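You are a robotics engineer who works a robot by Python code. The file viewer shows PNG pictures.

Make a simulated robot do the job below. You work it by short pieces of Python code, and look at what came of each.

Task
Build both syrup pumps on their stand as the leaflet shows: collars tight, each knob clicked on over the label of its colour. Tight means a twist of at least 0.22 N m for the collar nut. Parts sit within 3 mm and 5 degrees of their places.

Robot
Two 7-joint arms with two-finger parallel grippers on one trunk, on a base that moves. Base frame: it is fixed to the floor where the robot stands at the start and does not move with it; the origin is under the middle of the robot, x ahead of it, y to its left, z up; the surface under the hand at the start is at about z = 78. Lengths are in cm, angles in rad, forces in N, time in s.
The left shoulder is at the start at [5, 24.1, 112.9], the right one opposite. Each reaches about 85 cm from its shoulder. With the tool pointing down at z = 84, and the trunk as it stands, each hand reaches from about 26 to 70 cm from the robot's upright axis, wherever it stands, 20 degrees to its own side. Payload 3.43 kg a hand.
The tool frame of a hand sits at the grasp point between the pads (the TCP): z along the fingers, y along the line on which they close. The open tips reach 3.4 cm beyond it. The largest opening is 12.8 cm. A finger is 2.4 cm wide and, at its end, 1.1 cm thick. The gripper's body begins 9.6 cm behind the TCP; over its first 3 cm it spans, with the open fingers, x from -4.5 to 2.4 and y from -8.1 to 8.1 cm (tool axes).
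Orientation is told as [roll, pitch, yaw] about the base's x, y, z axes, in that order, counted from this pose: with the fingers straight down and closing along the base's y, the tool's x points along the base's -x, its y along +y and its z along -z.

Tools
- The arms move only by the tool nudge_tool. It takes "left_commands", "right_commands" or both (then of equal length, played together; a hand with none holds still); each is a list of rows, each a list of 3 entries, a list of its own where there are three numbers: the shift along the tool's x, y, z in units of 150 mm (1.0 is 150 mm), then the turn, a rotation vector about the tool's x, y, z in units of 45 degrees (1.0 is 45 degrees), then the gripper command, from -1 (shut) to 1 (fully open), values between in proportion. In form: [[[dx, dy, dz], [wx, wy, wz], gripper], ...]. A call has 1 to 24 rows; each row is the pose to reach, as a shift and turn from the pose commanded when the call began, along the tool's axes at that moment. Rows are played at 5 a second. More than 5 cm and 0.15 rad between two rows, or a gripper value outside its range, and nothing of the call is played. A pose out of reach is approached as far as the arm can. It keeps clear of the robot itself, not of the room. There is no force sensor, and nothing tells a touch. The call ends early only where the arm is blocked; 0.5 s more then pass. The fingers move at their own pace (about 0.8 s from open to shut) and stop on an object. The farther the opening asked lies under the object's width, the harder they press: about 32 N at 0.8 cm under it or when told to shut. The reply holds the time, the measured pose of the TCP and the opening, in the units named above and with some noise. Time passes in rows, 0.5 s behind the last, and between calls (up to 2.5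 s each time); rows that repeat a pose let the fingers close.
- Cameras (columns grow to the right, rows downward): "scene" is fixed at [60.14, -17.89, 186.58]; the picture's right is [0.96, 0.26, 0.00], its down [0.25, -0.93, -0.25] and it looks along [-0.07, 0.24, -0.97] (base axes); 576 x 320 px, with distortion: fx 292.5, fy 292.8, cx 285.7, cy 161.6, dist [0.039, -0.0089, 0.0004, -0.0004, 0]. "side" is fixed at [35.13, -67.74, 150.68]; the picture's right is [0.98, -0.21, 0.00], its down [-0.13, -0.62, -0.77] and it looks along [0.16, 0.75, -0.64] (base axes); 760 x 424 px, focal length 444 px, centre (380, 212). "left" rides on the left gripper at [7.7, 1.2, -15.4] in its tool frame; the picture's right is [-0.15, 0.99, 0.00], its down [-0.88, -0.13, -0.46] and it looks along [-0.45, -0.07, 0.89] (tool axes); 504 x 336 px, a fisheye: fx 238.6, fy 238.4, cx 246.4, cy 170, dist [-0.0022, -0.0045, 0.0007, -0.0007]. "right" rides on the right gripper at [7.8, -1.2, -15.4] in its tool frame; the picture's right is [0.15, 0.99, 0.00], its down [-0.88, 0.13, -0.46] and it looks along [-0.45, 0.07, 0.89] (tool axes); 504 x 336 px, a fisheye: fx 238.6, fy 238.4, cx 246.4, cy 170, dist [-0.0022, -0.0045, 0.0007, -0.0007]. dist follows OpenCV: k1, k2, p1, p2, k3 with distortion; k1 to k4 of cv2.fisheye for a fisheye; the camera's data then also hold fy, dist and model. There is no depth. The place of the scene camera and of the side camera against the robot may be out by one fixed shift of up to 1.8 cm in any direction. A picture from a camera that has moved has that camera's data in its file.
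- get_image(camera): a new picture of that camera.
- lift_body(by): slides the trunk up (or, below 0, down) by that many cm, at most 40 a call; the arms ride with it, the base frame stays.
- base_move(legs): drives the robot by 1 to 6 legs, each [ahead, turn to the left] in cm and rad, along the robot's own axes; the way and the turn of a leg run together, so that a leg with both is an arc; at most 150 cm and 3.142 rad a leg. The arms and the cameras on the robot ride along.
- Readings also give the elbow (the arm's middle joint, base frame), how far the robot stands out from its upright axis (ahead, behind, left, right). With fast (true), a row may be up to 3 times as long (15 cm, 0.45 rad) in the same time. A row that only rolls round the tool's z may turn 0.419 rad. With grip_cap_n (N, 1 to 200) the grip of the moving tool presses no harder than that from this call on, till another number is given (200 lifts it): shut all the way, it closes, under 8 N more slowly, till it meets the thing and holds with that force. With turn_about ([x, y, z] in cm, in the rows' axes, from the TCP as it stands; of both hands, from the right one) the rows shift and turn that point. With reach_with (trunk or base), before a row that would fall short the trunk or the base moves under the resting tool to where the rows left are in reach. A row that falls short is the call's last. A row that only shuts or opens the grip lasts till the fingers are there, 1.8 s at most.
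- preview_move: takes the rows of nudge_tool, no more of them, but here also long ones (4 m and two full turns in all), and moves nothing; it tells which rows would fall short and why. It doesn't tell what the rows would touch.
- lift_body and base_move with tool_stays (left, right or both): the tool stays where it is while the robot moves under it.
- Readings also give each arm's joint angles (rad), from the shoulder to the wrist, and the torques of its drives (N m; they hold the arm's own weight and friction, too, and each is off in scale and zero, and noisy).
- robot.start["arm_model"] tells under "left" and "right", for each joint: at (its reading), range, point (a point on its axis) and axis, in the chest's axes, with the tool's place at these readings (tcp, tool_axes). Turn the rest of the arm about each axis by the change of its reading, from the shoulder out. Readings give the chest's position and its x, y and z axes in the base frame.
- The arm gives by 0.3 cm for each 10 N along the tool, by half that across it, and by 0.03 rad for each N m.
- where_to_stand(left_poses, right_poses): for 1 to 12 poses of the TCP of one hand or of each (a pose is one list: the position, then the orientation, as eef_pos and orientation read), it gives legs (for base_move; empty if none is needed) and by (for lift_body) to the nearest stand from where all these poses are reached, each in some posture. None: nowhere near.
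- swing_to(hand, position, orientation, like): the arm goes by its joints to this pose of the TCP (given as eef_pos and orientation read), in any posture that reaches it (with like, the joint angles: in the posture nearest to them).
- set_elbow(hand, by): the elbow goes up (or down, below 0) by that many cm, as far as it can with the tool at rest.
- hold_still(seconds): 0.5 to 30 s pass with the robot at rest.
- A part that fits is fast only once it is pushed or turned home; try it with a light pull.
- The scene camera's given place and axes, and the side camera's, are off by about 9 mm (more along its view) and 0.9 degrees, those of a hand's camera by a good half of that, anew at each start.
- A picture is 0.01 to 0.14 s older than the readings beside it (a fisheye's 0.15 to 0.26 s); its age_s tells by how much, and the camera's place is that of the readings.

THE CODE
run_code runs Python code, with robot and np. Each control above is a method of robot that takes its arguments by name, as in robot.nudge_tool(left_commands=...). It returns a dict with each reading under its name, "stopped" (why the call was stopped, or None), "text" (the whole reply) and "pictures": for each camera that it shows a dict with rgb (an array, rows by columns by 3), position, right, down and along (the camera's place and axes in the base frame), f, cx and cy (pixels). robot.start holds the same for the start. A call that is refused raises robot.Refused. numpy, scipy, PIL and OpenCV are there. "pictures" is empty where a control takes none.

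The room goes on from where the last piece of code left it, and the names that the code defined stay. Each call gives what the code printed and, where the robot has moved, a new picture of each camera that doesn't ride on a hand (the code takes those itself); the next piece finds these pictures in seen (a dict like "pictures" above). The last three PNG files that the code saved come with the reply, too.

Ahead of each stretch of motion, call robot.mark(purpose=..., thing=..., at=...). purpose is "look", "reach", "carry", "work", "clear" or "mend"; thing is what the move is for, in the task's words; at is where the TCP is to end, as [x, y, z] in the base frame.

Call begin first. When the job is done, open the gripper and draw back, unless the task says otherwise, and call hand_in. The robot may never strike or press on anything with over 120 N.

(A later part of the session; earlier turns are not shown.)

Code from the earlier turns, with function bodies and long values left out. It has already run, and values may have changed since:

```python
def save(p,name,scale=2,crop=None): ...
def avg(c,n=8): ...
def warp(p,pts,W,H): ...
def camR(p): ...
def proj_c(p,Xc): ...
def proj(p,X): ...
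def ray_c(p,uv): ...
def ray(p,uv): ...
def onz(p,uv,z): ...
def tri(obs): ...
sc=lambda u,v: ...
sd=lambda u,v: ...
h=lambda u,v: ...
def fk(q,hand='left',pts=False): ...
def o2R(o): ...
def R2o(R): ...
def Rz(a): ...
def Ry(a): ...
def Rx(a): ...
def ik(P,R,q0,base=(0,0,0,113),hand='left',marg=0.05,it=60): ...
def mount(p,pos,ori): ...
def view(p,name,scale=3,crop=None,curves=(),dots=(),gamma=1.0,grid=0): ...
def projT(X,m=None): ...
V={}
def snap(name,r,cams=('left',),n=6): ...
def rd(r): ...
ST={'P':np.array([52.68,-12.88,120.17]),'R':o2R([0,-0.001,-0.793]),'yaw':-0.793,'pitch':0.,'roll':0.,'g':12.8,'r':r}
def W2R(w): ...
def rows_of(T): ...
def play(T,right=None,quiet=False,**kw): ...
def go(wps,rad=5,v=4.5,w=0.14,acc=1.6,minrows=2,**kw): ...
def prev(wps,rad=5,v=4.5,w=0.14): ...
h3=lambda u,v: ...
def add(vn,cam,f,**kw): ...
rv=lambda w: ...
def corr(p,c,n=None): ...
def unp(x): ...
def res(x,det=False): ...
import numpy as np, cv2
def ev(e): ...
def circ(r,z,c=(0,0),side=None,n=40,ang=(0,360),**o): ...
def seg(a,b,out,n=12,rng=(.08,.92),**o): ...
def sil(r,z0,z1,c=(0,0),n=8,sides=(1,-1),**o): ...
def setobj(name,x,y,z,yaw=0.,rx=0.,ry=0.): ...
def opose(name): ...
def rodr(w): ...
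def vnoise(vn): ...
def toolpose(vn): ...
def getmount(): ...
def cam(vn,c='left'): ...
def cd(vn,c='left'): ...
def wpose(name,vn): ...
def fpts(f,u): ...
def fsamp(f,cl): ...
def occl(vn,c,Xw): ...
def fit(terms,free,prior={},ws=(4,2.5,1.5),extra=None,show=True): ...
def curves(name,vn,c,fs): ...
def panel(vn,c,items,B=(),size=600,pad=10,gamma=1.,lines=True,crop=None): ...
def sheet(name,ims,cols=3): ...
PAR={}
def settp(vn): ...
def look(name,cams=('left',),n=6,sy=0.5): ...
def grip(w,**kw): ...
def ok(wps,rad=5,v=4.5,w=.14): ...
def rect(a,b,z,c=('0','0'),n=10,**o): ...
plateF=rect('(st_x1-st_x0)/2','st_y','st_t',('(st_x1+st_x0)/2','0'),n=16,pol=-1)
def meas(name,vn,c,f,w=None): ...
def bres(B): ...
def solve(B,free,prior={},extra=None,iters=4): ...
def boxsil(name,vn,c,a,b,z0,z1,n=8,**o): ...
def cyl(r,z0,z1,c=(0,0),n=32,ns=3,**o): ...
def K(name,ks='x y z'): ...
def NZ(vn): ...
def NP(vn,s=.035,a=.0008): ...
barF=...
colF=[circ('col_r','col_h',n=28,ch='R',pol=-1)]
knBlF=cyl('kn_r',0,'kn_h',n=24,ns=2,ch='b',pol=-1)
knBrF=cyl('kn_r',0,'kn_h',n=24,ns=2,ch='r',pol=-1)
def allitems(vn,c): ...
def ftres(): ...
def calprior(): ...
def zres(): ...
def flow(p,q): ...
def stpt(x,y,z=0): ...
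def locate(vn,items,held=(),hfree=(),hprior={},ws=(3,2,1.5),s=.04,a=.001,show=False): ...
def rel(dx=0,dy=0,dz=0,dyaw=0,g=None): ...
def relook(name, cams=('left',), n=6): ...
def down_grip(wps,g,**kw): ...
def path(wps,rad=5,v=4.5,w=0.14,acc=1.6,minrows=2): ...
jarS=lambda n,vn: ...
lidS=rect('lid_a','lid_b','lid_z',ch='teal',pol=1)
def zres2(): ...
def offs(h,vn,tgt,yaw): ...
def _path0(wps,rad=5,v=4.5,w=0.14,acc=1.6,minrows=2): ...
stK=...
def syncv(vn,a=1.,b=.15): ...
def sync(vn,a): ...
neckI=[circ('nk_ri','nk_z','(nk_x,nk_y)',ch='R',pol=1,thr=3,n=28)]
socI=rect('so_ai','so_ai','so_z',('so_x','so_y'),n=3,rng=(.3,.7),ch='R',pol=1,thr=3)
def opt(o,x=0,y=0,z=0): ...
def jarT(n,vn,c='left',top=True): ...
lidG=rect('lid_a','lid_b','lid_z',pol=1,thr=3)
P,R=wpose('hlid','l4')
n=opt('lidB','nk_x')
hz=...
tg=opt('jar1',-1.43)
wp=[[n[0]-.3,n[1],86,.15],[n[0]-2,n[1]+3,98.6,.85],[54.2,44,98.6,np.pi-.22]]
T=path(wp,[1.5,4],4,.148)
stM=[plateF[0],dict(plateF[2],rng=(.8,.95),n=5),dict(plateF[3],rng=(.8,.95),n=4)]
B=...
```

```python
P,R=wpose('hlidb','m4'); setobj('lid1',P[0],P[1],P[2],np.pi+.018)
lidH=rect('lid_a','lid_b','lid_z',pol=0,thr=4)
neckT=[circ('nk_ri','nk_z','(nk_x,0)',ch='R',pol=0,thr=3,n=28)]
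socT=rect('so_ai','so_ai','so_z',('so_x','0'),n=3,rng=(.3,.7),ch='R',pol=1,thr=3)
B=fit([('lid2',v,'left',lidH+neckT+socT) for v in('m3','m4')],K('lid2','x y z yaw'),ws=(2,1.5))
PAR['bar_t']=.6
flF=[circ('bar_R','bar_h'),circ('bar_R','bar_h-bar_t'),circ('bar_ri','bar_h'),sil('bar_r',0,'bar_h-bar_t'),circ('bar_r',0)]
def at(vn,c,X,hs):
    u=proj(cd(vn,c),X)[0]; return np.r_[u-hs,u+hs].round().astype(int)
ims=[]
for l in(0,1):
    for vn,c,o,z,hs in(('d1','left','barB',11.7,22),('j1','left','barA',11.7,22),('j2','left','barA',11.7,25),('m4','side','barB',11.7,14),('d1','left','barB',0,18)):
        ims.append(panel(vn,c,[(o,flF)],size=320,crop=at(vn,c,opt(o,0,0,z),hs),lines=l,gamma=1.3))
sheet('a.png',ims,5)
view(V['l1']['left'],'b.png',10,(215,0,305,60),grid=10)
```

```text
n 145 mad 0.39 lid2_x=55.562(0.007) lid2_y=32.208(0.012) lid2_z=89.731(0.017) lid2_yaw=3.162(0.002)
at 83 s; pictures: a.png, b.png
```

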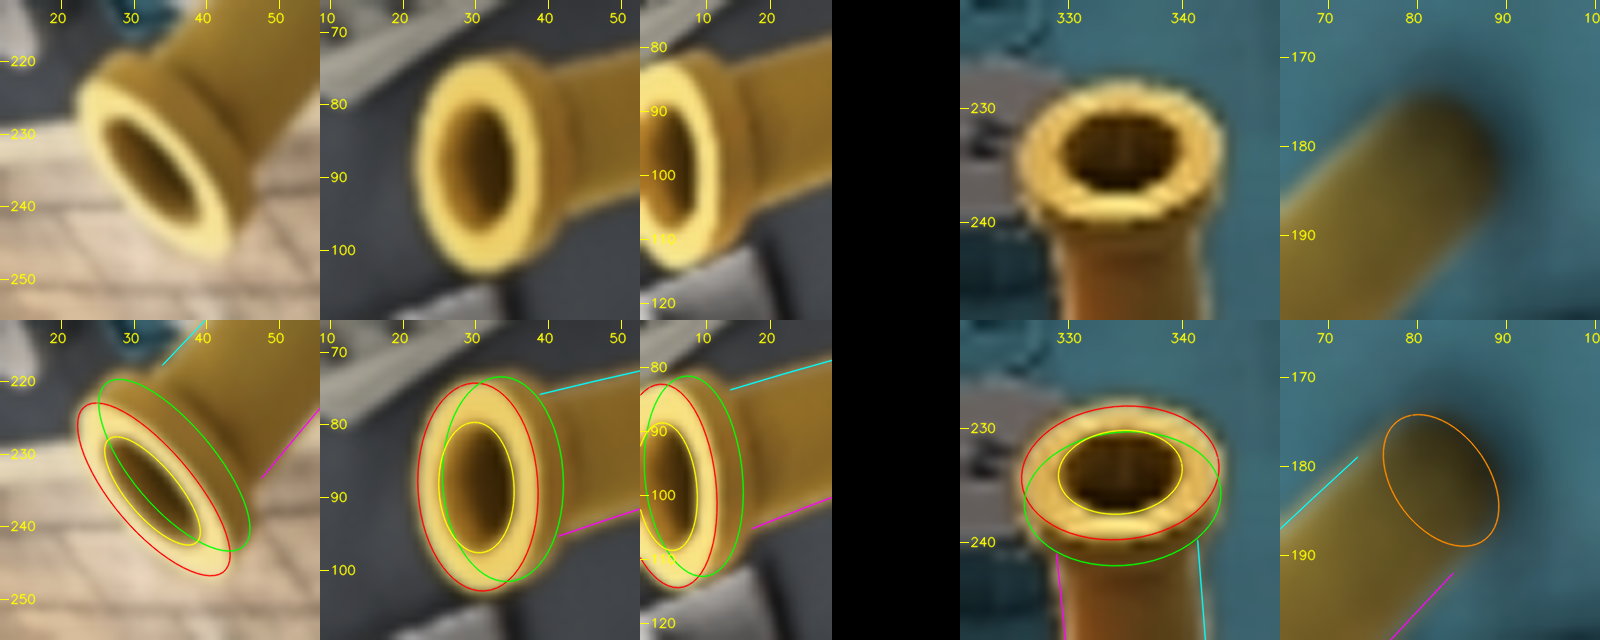

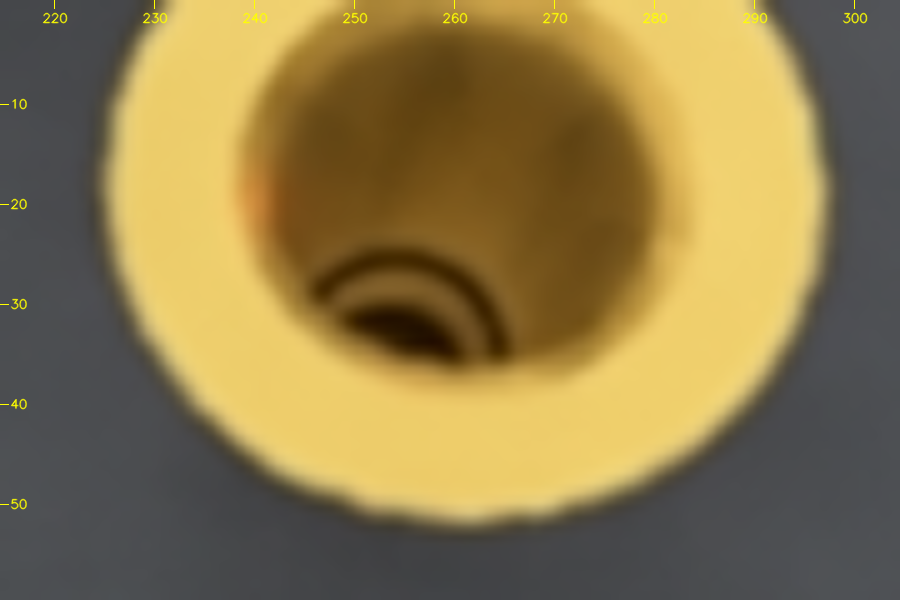

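```python
robot.mark(purpose='clear',thing='lid',at=[54,46,98])
r=go([rel(0,0,.15,0,5.0)],minrows=1) if False else grip(5.0); look('m5',sy=.3)
b=opt('barA')
wp=[[54.05,45.9,98.3],[b[0],b[1],98,np.pi],[b[0],b[1],94.6]]
if ok(wp,[2.2,2],4.5):
    robot.mark(purpose='reach',thing='barrel',at=[b[0],b[1],92.6])
    r=go(wp,rad=[2.2,2],v=4.5); look('b1',('left','side'),sy=0)
    B=locate('b1',[('barA',barF),('stand',stM),('lid2',lidH+neckT+socT)]); print(toolpose('b1')[0]-ST['P'])
    view(V['b1']['left'],'a.png',3,grid=20,gamma=.8,dots=[np.concatenate([b['uv'] for b in B])])
```

```text
t 84.1 stopped None pos [53.99, 45.96, 94.03] ori [-0.001, 0.004, -3.13] grip 4.98 
 q [1.74, 2.328, -1.702, 1.529, -1.688, 1.557, 0.014] tq [-4.39, -1.74, 4.87, 2.32, 0.34, -0.12, -0.02] elb [24.13, 43.96, 118.16] chest [-0.02, -0.07, 121.81] base [0.15, 0.01, -0.796]
m5 pose [54.08 45.93 93.97] [-0.001  0.003 -3.13 ] dev [ 0.04 -0.02  0.22] [ 0.001 -0.003 -0.003]
13 rows: every row is in reach
rows 13 cmd [70.77  11.657 94.6    3.142  0.     5.     0.   ] dev [ 0.17  0.09 -0.25] [ 0.003 -0.001  0.004]
t 87.1 stopped None pos [70.94, 11.75, 94.35] ori [-0.003, 0.001, -3.138] grip 5.05 
 q [1.567, 1.408, -1.707, 1.337, -1.543, 1.436, 0.726] tq [8.91, -0.02, 6.77, 0.63, -0.04, -0.1, -0.03] elb [47.04, 29.76, 121.69] chest [0.03, 0.06, 122.36] base [0.15, 0.01, -0.796]
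b1 pose [70.89 11.65 94.33] [-0.004  0.001 -3.138] dev [ 0.12 -0.01 -0.27] [ 0.004 -0.001  0.004]
locate b1 n 81 mad 0.31 noise [-0.03  -0.073 -0.044  0.     0.002  0.002] {}
[ 0.094 -0.079 -0.319]
at 87 s; pictures: scene, side, a.png
```

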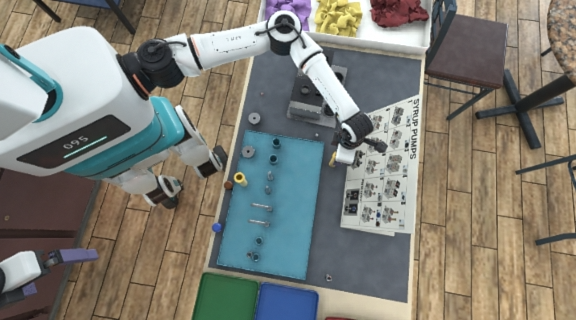

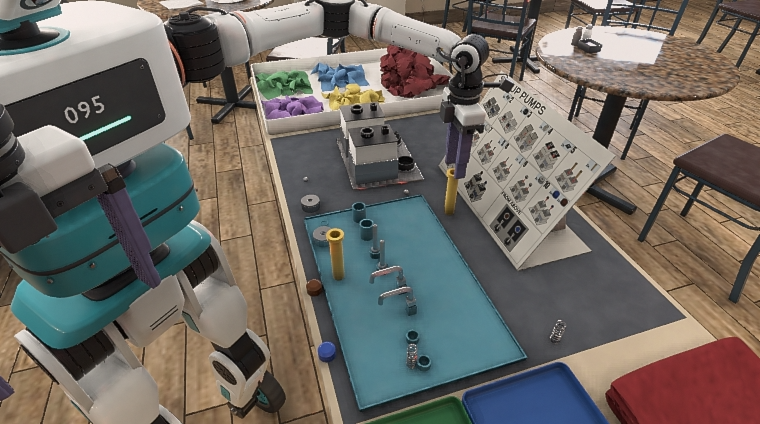

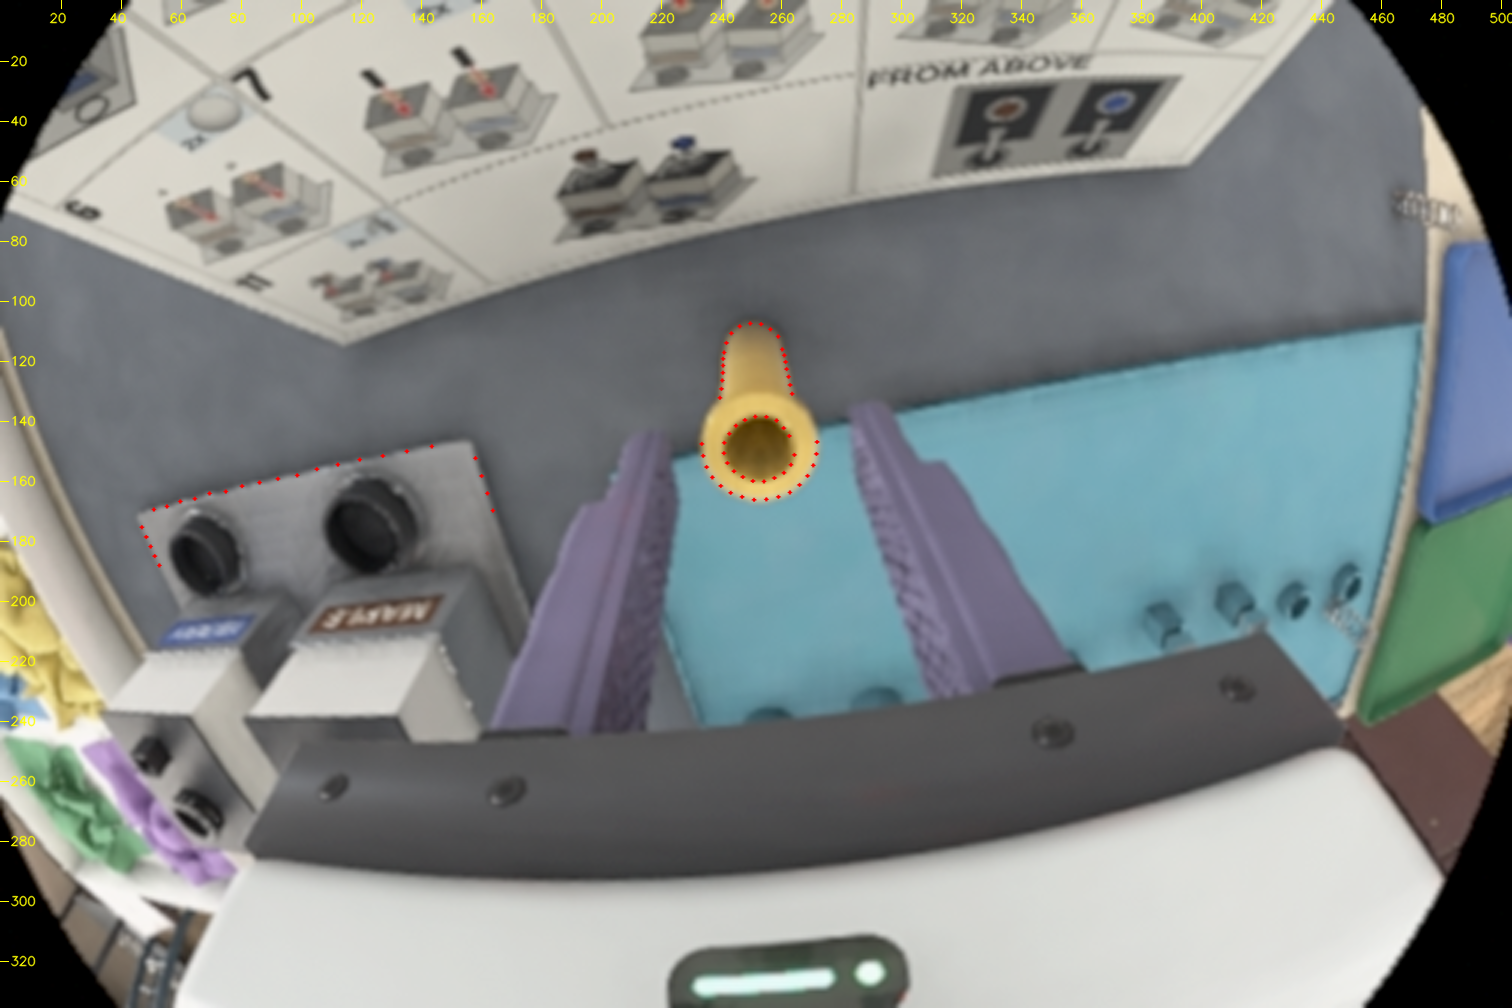

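```python
syncv('b1',1)
r=down_grip([[b[0],b[1],93.6],[b[0],b[1],92.6]],2.2,rad=.5,v=1.2); look('b2',sy=0)
B=locate('b2',[('stand',stM)]); hz=PAR['barA_z']-toolpose('b2')[0][2]; print(hz)
setobj('hbar',0,0,hz); B=fit([('hbar','b2','left',barF)],K('hbar','x y rx ry'))
nk1=opt('lid1','nk_x',0,'nk_z'); print(nk1)
wp=[[b[0],b[1],108.8],[nk1[0],nk1[1],108.8],[nk1[0],nk1[1],nk1[2]-hz+.75]]
if 2.9<r['left_grip_width']<3.5 and ok(wp,[7,1],4):
    robot.mark(purpose='carry',thing='barrel',at=[nk1[0],nk1[1],95.2])
    r=go(wp,rad=[7,1],v=4); look('b3',('left','side','scene'),sy=0)
    B=locate('b3',[('stand',stM),('colA',colF),('colB',colF)],[('hbar',barF)],K('hbar','x y rx ry'))
    sheet('a.png',[panel('b3','left',[('stand',plateF),('hbar',barF),('lid1',lidS+neckI+socI),('lid2',lidS+neckI+socI)],B,size=1400,crop=(180,10,400,230),gamma=.7)])
```

```text
rows 6 cmd [70.77  11.657 92.6    3.142  0.     2.2    0.   ] dev [-0.02 -0.04  0.12] [ 0.003 -0.001  0.004]
t 88.8 stopped None pos [70.75, 11.62, 92.72] ori [-0.003, 0.001, -3.138] grip 3.29 
 q [1.531, 1.401, -1.719, 1.33, -1.536, 1.389, 0.724] tq [9.28, 1.06, 6.25, 0.83, -0.06, -0.01, -0.07] elb [47.33, 29.37, 121.79] chest [0.03, 0.05, 122.36] base [0.15, 0.01, -0.796]
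b2 pose [70.73 11.59 92.66] [-0.004  0.    -3.138] dev [-0.04 -0.06  0.06] [ 0.004 -0.     0.004]
locate b2 n 25 mad 0.17 noise [-0.008  0.002 -0.011 -0.001  0.    -0.   ] {}
-14.491423161964576
n 48 mad 0.36 hbar_x=-0.005(0.024) hbar_y=0.008(0.017) hbar_rx=0.001(0.002) hbar_ry=0.007(0.002)
[53.923 45.926 91.79 ]
17 rows: every row is in reach
rows 17 cmd [ 53.923  45.926 107.032   3.142   0.      2.2     0.   ] dev [-0.03 -0.03  0.09] [0.003 0.002 0.003]
t 92.5 stopped None pos [53.89, 45.9, 107.12] ori [-0.003, -0.002, -3.139] grip 3.29 
 q [1.372, 2.323, -1.293, 1.501, -1.447, 1.712, 0.002] tq [-3.58, 3.98, 6.74, 0.12, -0.03, -0.02, -0.1] elb [24.25, 43.91, 126.02] chest [0.04, 0.02, 121.9] base [0.15, 0.01, -0.796]
b3 pose [ 53.89  45.82 107.1 ] [-0.003 -0.002 -3.139] dev [-0.03 -0.11  0.07] [0.003 0.002 0.002]
locate b3 n 129 mad 0.28 noise [-0.005  0.018  0.082 -0.001  0.001  0.   ] {'hbar_x': -0.004, 'hbar_y': 0.017, 'hbar_rx': 0.001, 'hbar_ry': 0.007}
at 93 s; pictures: scene, side, a.png
```

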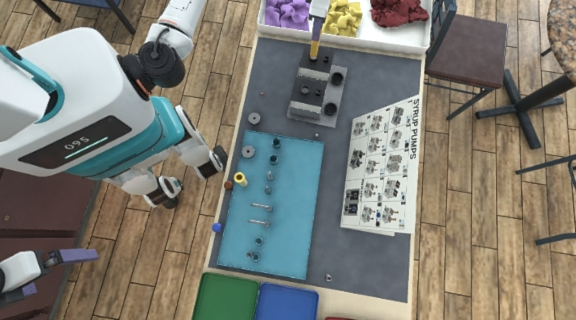

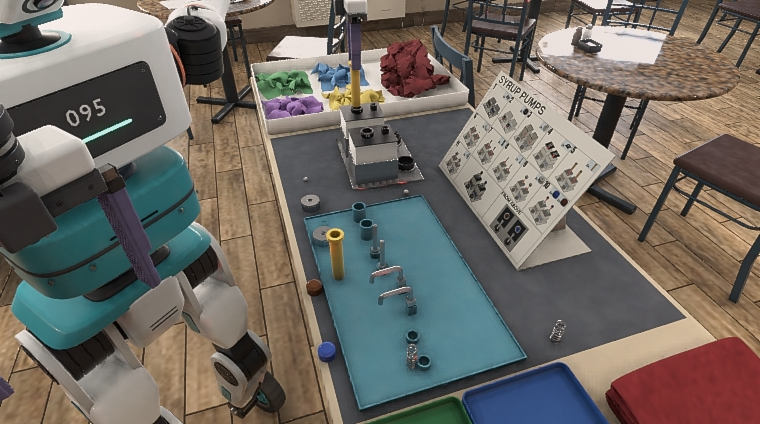

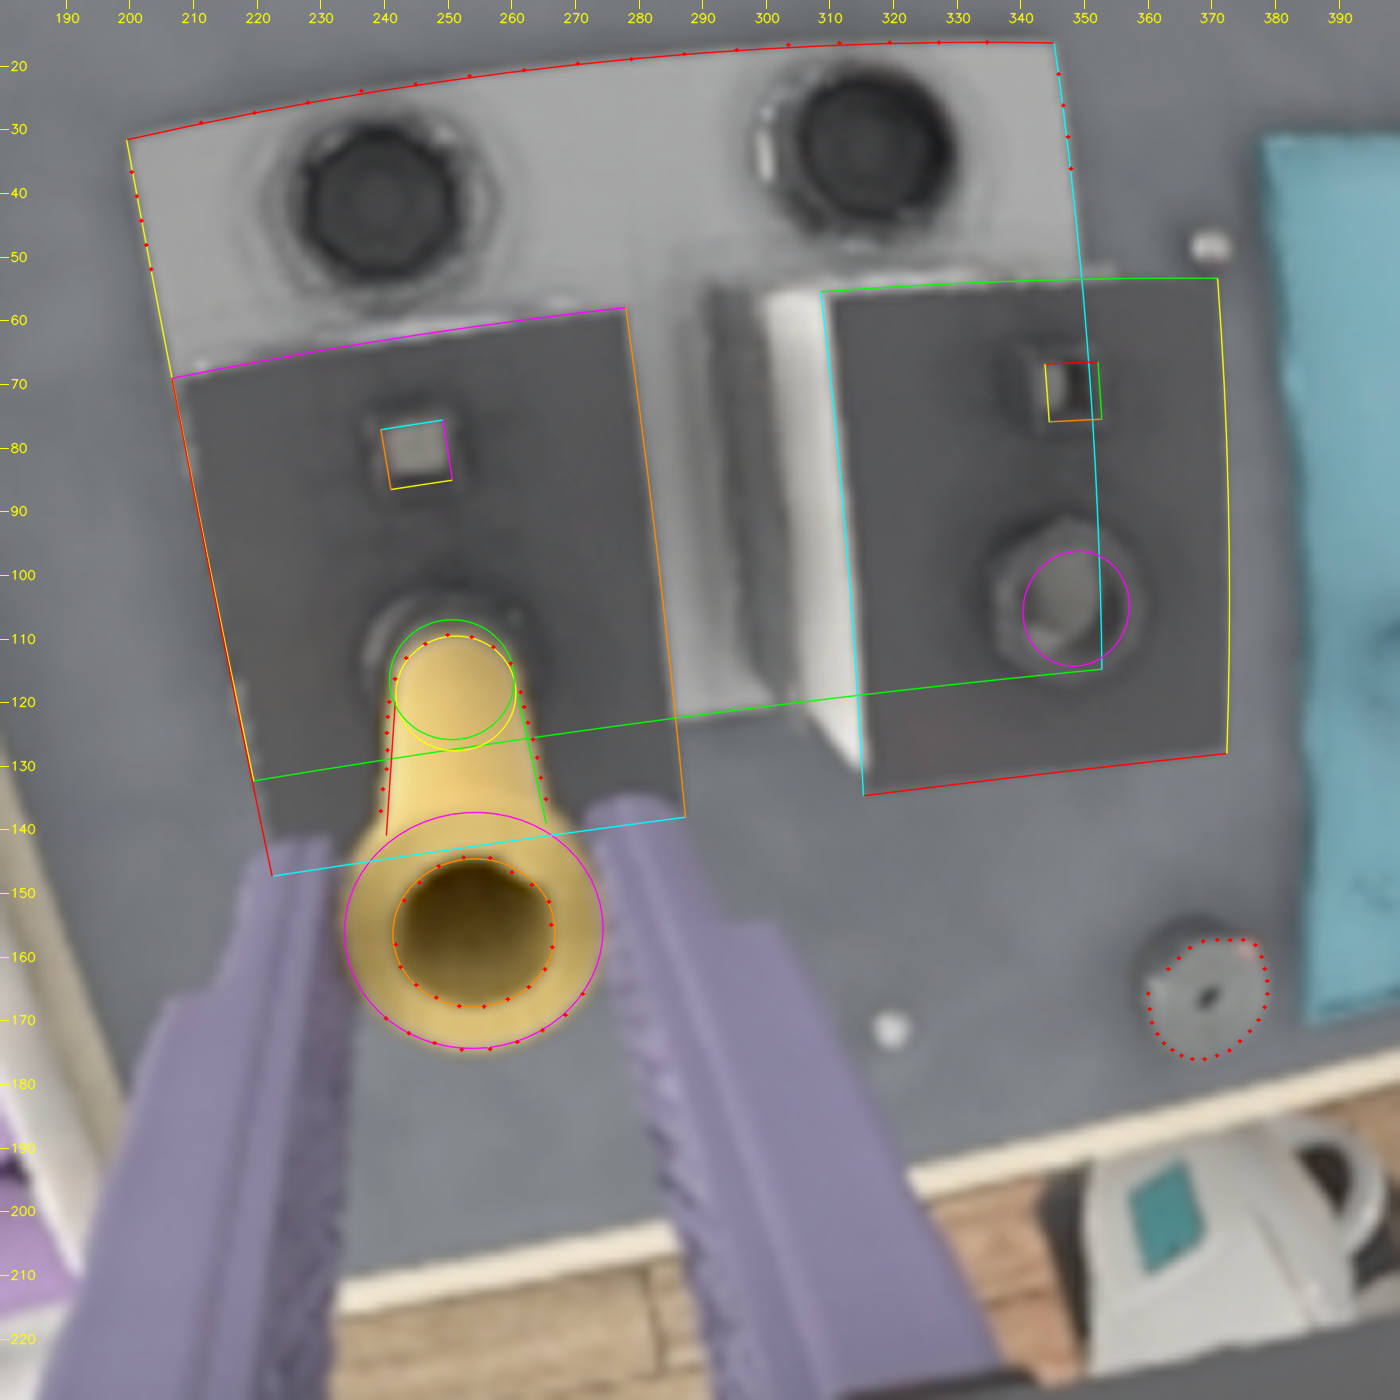

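```python
lidD=rect('lid_a','lid_b','lid_z',pol=1,thr=3,n=14)
B=fit([('lid1','b3','left',lidD)],K('lid1','x y yaw'),ws=(2,1.5))
B=fit([('lid2',v,'left',lidD) for v in('m3','m4','b3')],K('lid2','x y yaw'),ws=(2,1.5))
nk1=opt('lid1','nk_x',0,'nk_z'); nk2=opt('lid2','nk_x',0,'nk_z'); print(nk1,nk2)
d,w=offs('hbar','b3',nk1,np.pi)
r=go([rel(-d[0],-d[1],-.2),rel(-d[0],-d[1],-d[2]-.7)],rad=.15,v=.55); look('b4',('left',),sy=0)
B=locate('b4',[('stand',stM),('colA',colF),('lid1',lidD),('lid2',lidD)],[('hbar',barF[:3])],K('hbar','x y rx ry'))
d,w=offs('hbar','b4',nk1,np.pi)
sheet('a.png',[panel('b4','left',[('hbar',barF),('lid1',lidS+neckI+socI)],B,size=700,crop=(200,70,310,180),gamma=.7,lines=l) for l in(0,1)])
```

```text
n 38 mad 0.26 lid1_x=55.366(0.014) lid1_y=45.935(0.011) lid1_yaw=3.158(0.003)
n 166 mad 0.21 lid2_x=55.545(0.005) lid2_y=32.194(0.005) lid2_yaw=3.161(0.001)
[53.938 45.911 91.79 ] [54.118 32.166 91.757]
offset [-0.084 -0.066  0.902] rot [ 0.001 -0.005  0.002]
rows 7 cmd [ 54.007  45.992 105.43    3.142   0.      2.2     0.   ] dev [-0.03  0.14  0.19] [0.003 0.    0.003]
t 94.1 stopped None pos [53.98, 46.13, 105.62] ori [-0.003, 0.0, -3.139] grip 3.29 
 q [1.388, 2.323, -1.344, 1.504, -1.454, 1.674, 0.0] tq [-3.96, 4.09, 6.71, 0.65, -0.06, -0.04, -0.05] elb [24.44, 43.91, 125.56] chest [0.05, 0.02, 121.9] base [0.15, 0.01, -0.796]
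b4 pose [ 53.96  46.11 105.57] [-0.001 -0.003 -3.138] dev [-0.04  0.12  0.14] [0.001 0.003 0.004]
locate b4 n 188 mad 0.22 noise [ 0.02  -0.045  0.059 -0.    -0.    -0.001] {'hbar_x': -0.245, 'hbar_y': 0.019, 'hbar_rx': 0.002, 'hbar_ry': 0.029}
offset [ 0.258  0.153 -0.656] rot [-0.001 -0.026  0.003]
at 94 s; pictures: scene, side, a.png
```

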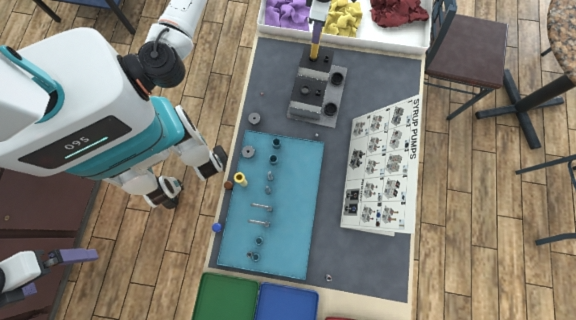

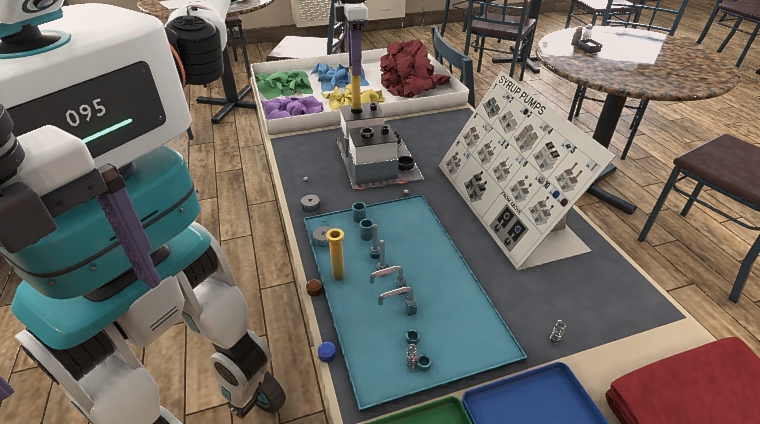

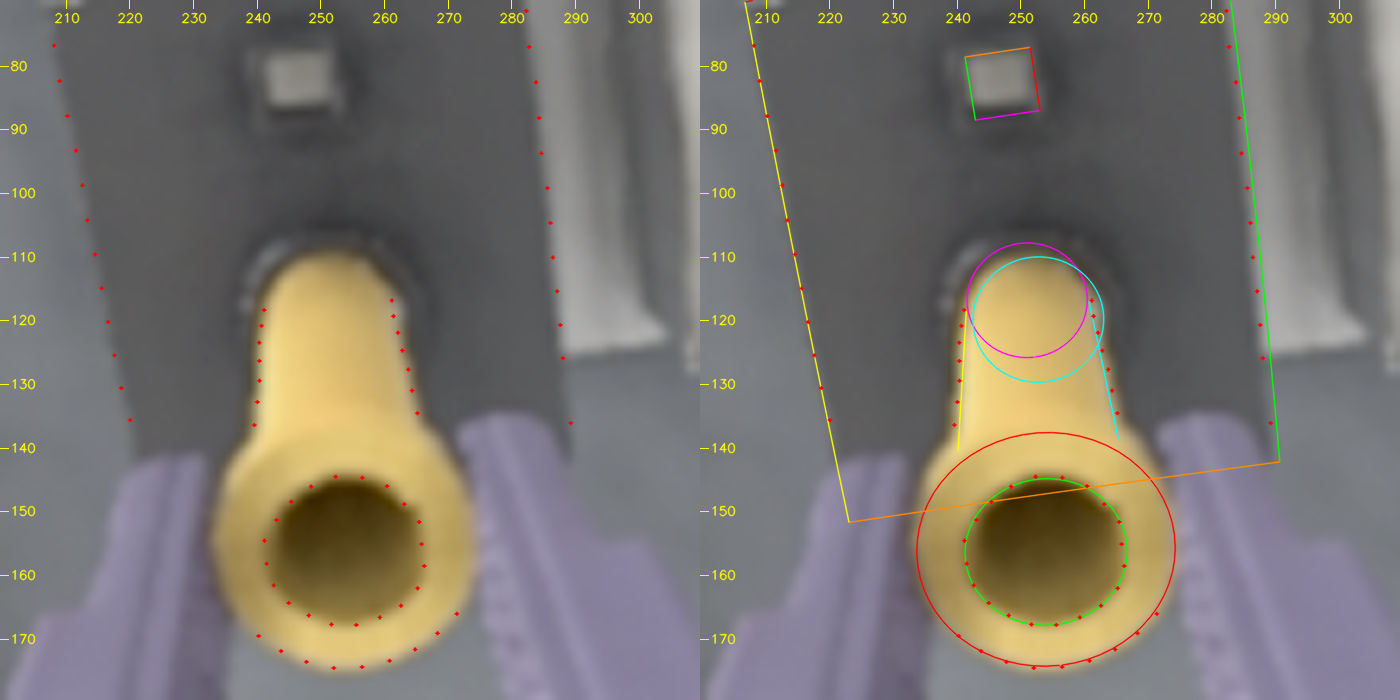

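```python
PAR.update(hbar_x=-.004,hbar_ry=.007)
r=go([rel(-.03,-.13,-1),[ST['P'][0]-.05,ST['P'][1]-.13,95.15]],rad=.5,v=2.2); look('b5',sy=0)
if r['left_eef_pos'][2]<95.6:
    robot.mark(purpose='clear',thing='barrel',at=[54,46,99])
    r=grip(5.0)
    b=opt('barB')
    wp=[[54,45.9,99],[b[0],b[1],98.5,np.pi],[b[0],b[1],95.2]]
    if ok(wp,[2.2,2],4.5):
        robot.mark(purpose='reach',thing='barrel',at=[b[0],b[1],93.25])
        r=go(wp,rad=[2.2,2],v=4.5); look('e1',('left','side','scene'),sy=0)
        B=locate('e1',[('barB',barF),('knBr',knBrF),('knBl',knBlF),('colB',colF),('colA',colF)]); print(toolpose('e1')[0]-ST['P'])
        view(V['e1']['left'],'a.png',3,grid=20,gamma=.8,dots=[np.concatenate([b['uv'] for b in B])])
        view(V['e1']['side'],'b.png',10,(330,90,430,160),gamma=.8,grid=10)
```

```text
rows 8 cmd [53.957 45.862 95.15   3.142  0.     2.2    0.   ] dev [-0.07 -0.11  0.25] [0.003 0.    0.003]
t 96.1 stopped None pos [53.89, 45.75, 95.4] ori [-0.003, 0.0, -3.139] grip 3.29 
 q [1.496, 2.318, -1.663, 1.543, -1.517, 1.428, 0.016] tq [-4.0, 1.62, 6.45, 0.73, -0.01, -0.05, -0.02] elb [24.22, 44.15, 123.35] chest [-0.09, 0.11, 121.98] base [0.15, 0.01, -0.796]
b5 pose [53.88 45.76 95.41] [-0.001 -0.002 -3.139] dev [-0.07 -0.11  0.26] [0.001 0.002 0.003]
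t 96.9 stopped None pos [53.89, 45.75, 95.4] ori [-0.003, 0.0, -3.139] grip 5.01 
 q [1.496, 2.318, -1.663, 1.543, -1.517, 1.428, 0.016] tq [-4.61, 1.69, 6.53, 0.65, -0.09, 0.01, -0.08] elb [24.22, 44.15, 123.35] chest [-0.09, 0.11, 121.98] base [0.15, 0.01, -0.796]
16 rows: every row is in reach
rows 16 cmd [40.591 -4.059 95.2    3.142  0.     5.     0.   ] dev [-0.04  0.07  0.25] [0.005 0.002 0.003]
t 100.4 stopped None pos [40.55, -3.99, 95.45] ori [-0.005, -0.002, -3.139] grip 5.01 
 q [1.384, 1.225, -1.482, 2.374, -1.674, 1.557, 1.943] tq [8.12, 2.29, 5.36, 1.95, -0.12, -0.04, -0.03] elb [49.84, 24.72, 119.83] chest [-0.11, -0.05, 121.73] base [0.15, 0.01, -0.796]
e1 pose [40.52 -3.97 95.34] [-0.003 -0.002 -3.139] dev [-0.07  0.09  0.14] [0.003 0.002 0.003]
locate e1 n 150 mad 0.35 noise [ 0.064 -0.031  0.084 -0.002  0.001  0.001] {}
[-0.007  0.061  0.219]
at 100 s; pictures: scene, side, a.png, b.png
```

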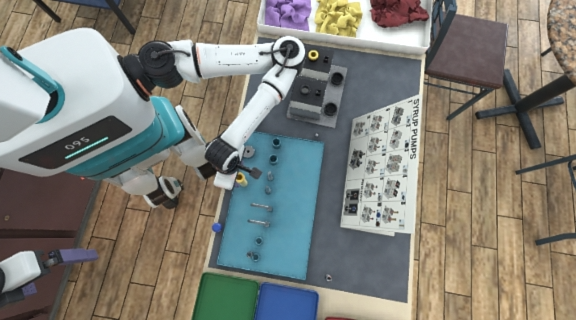

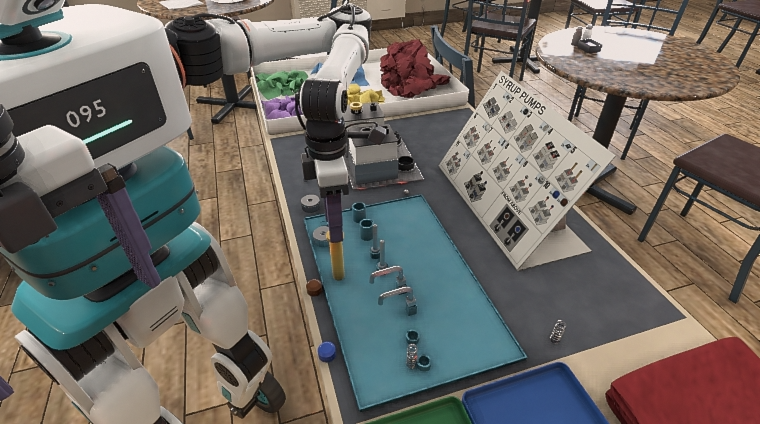

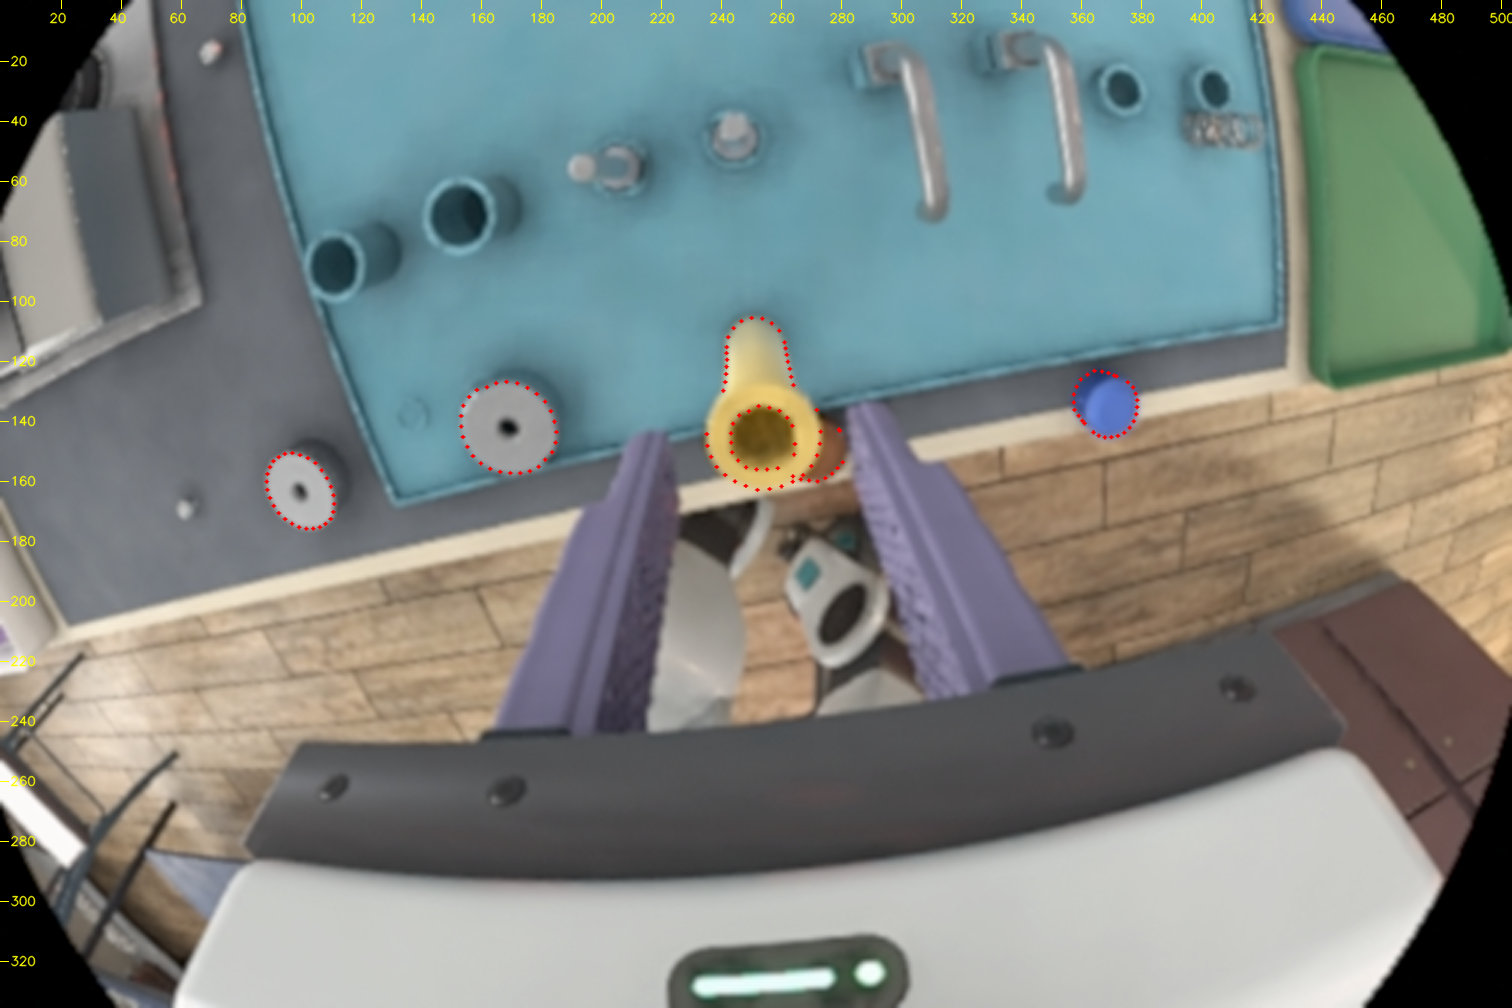

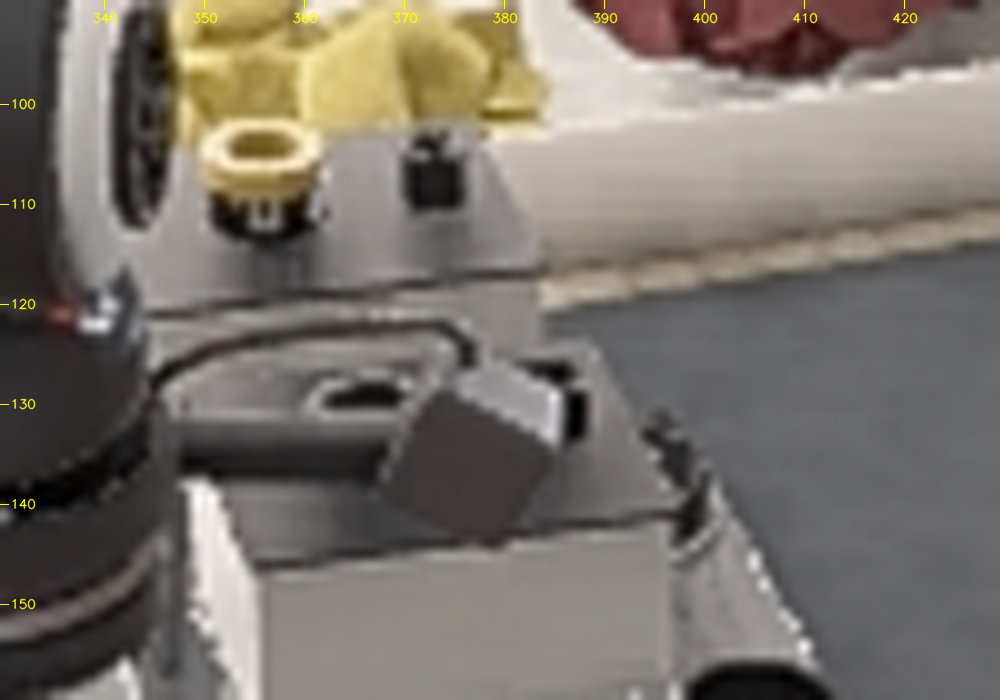

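```python
syncv('e1',1)
r=down_grip([[b[0],b[1],94.3],[b[0],b[1],93.25]],2.2,rad=.5,v=1.2); look('e2',sy=0)
B=locate('e2',[('knBl',knBlF),('colB',colF),('colA',colF)]); hz=PAR['barB_z']-toolpose('e2')[0][2]; print(hz)
setobj('hbar2',0,0,hz); B=fit([('hbar2','e2','left',barF)],K('hbar2','x y rx ry'))
wp=[[b[0]+1.2,b[1]+.5,107.5],[nk2[0],nk2[1],108.6],[nk2[0],nk2[1],nk2[2]-hz+.7]]
if 2.9<r['left_grip_width']<3.5 and ok(wp,[7,1],4):
    robot.mark(purpose='carry',thing='barrel',at=[nk2[0],nk2[1],95.2])
    r=go(wp,rad=[7,1],v=4); look('e3',('left','side','scene'),sy=0)
    setobj('bar1',nk1[0],nk1[1],nk1[2]+.62-PAR['bar_h'])
    barT=[circ('bar_R','bar_h',side='far',n=28,ch='y',pol=-1),circ('bar_ri','bar_h',n=20,pol=1)]
    B=locate('e3',[('stand',stK),('colA',colF),('colB',colF)],[('hbar2',barF),('lid2',lidD),('lid1',lidD),('bar1',barT)],K('hbar2','x y rx ry')+K('lid2','x y yaw')+K('lid1','x y yaw')+K('bar1','x y z'),{'bar1_x':(nk1[0],.06),'bar1_y':(nk1[1],.06)})
    nk1=opt('lid1','nk_x',0,'nk_z'); nk2=opt('lid2','nk_x',0,'nk_z'); print(nk1,nk2)
    d,w=offs('hbar2','e3',nk2,np.pi)
    sheet('a.png',[panel('e3','left',[('stand',plateF),('hbar2',barF),('lid1',lidS+neckI+socI),('lid2',lidS+neckI+socI),('bar1',barT)],B,size=1400,crop=(110,10,330,230),gamma=.7)])
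```

```text
rows 6 cmd [40.591 -4.059 93.25   3.142  0.     2.2    0.   ] dev [-0.17 -0.05  0.05] [0.003 0.002 0.003]
t 102.2 stopped None pos [40.42, -4.11, 93.3] ori [-0.003, -0.002, -3.139] grip 3.15 
 q [1.332, 1.216, -1.511, 2.363, -1.745, 1.513, 1.946] tq [8.11, 2.53, 5.2, 2.07, -0.05, 0.0, -0.1] elb [49.6, 24.37, 118.52] chest [-0.11, -0.04, 121.73] base [0.15, 0.01, -0.796]
e2 pose [40.43 -4.12 93.18] [-0.001 -0.003 -3.139] dev [-0.17 -0.06 -0.07] [0.001 0.003 0.003]
locate e2 n 84 mad 0.26 noise [ 0.004 -0.043 -0.019 -0.     0.    -0.001] {}
-14.36066897296574
n 50 mad 0.34 hbar2_x=-0.212(0.024) hbar2_y=-0.043(0.016) hbar2_rx=-0.003(0.002) hbar2_ry=0.009(0.002)
16 rows: every row is in reach
rows 16 cmd [ 54.118  32.166 106.818   3.142   0.      2.2     0.   ] dev [-0.15 -0.04 -0.1 ] [0.003 0.    0.003]
t 105.9 stopped None pos [53.97, 32.13, 106.72] ori [-0.003, 0.0, -3.139] grip 3.15 
 q [1.316, 2.258, -1.223, 1.881, -1.372, 1.665, 0.459] tq [-1.11, 3.77, 6.28, -0.1, -0.02, -0.11, -0.1] elb [26.55, 43.28, 127.15] chest [0.02, -0.08, 121.98] base [0.15, 0.01, -0.796]
e3 pose [ 54.04  32.14 106.61] [-0.002 -0.002 -3.138] dev [-0.08 -0.03 -0.2 ] [0.002 0.002 0.003]
locate e3 n 235 mad 0.24 noise [-0.021 -0.053  0.171 -0.     0.001 -0.001] {'hbar2_x': -0.169, 'hbar2_y': -0.061, 'hbar2_rx': -0.004, 'hbar2_ry': 0.005, 'lid2_x': 55.584, 'lid2_y': 32.287, 'lid2_yaw': 3.164, 'lid1_x': 55.292, 'lid1_y': 45.93, 'lid1_yaw': 3.158, 'bar1_x': 53.886, 'bar1_y': 45.861, 'bar1_z': 80.767}
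[53.865 45.906 91.79 ] [54.157 32.255 91.757]
offset [-0.007 -0.089  0.667] rot [ 0.005 -0.002  0.003]
at 106 s; pictures: scene, side, a.png
```

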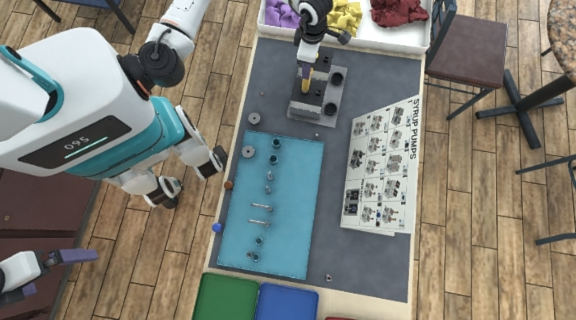

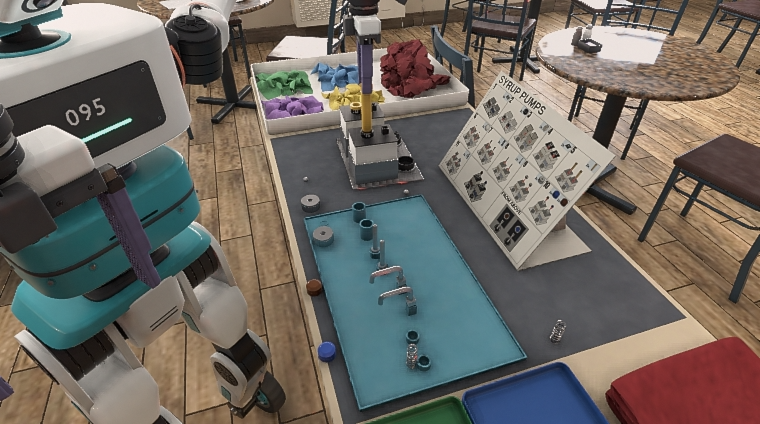

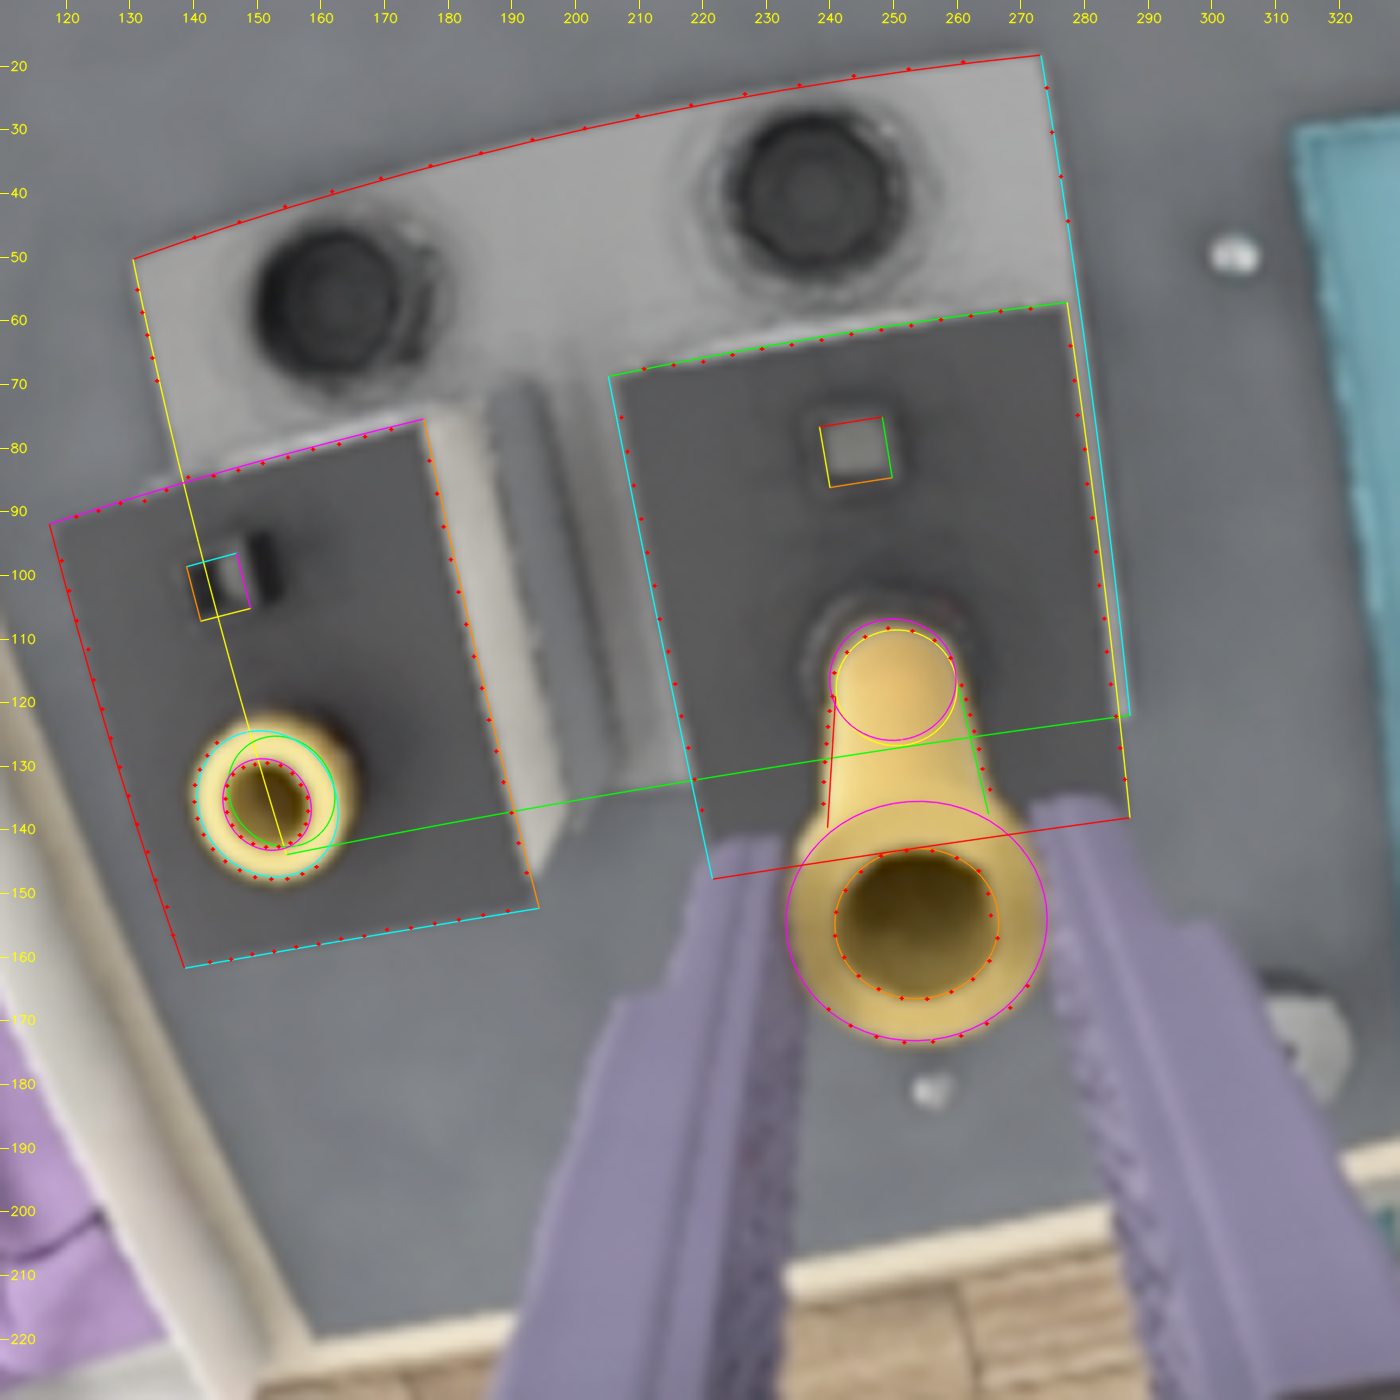

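```python
r=go([rel(0,.05,-.2),rel(0,.05,-1.35)],rad=.15,v=.55); look('e4',sy=0)
B=locate('e4',[('stand',stK),('colA',colF),('lid1',lidD),('lid2',lidD)]); d,w=offs('hbar2','e4',nk2,np.pi)
if d[2]<-.4:
    r=go([[ST['P'][0]-d[0]*.5-.03,ST['P'][1]-d[1]*.5,95.15]],rad=.5,v=2.2); look('e5',sy=0)
    if r['left_eef_pos'][2]<95.6:
        robot.mark(purpose='clear',thing='barrel',at=[54.1,32.2,99])
        r=grip(5.0); look('e6',('left','side'),sy=0)
        view(V['e6']['left'],'a.png',5,(60,60,330,230),grid=20,gamma=.8)
```

```text
rows 6 cmd [ 54.118  32.216 105.468   3.142   0.      2.2     0.   ] dev [-0.09 -0.07 -0.07] [0.003 0.002 0.003]
t 107.2 stopped None pos [54.03, 32.15, 105.4] ori [-0.003, -0.002, -3.139] grip 3.15 
 q [1.346, 2.257, -1.276, 1.892, -1.398, 1.641, 0.461] tq [-2.12, 2.99, 6.48, 0.21, -0.07, -0.06, -0.09] elb [26.47, 43.94, 126.84] chest [0.03, 0.03, 122.02] base [0.15, 0.01, -0.796]
e4 pose [ 53.95  32.14 105.41] [-0.002 -0.003 -3.138] dev [-0.17 -0.08 -0.05] [0.002 0.003 0.004]
locate e4 n 121 mad 0.28 noise [ 0.095 -0.021  0.127 -0.001  0.    -0.001] {}
offset [ 0.01  -0.057 -0.576] rot [ 0.005 -0.002  0.003]
rows 8 cmd [54.083 32.244 95.15   3.142  0.     2.2    0.   ] dev [-0.18 -0.14  0.21] [ 0.002 -0.001  0.004]
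t 108.9 stopped None pos [53.9, 32.1, 95.36] ori [-0.002, 0.001, -3.138] grip 3.15 
 q [1.344, 2.232, -1.59, 1.913, -1.506, 1.34, 0.469] tq [-2.45, 2.69, 4.87, 0.79, -0.03, -0.15, -0.07] elb [27.18, 43.67, 125.78] chest [-0.11, -0.01, 121.82] base [0.15, 0.01, -0.796]
e5 pose [53.86 32.11 95.33] [-0.002 -0.001 -3.139] dev [-0.23 -0.14  0.18] [0.002 0.001 0.003]
t 109.8 stopped None pos [54.0, 32.22, 95.07] ori [-0.002, 0.001, -3.138] grip 5.0 
 q [1.344, 2.232, -1.597, 1.915, -1.508, 1.332, 0.469] tq [-1.97, 4.01, 6.66, 0.3, 0.02, 0.07, -0.13] elb [27.18, 43.67, 125.78] chest [-0.09, 0.05, 121.84] base [0.15, 0.01, -0.796]
e6 pose [53.98 32.21 95.11] [-0.002 -0.    -3.139] dev [-0.1  -0.04 -0.04] [0.002 0.    0.003]
at 110 s; pictures: scene, side, a.png
```

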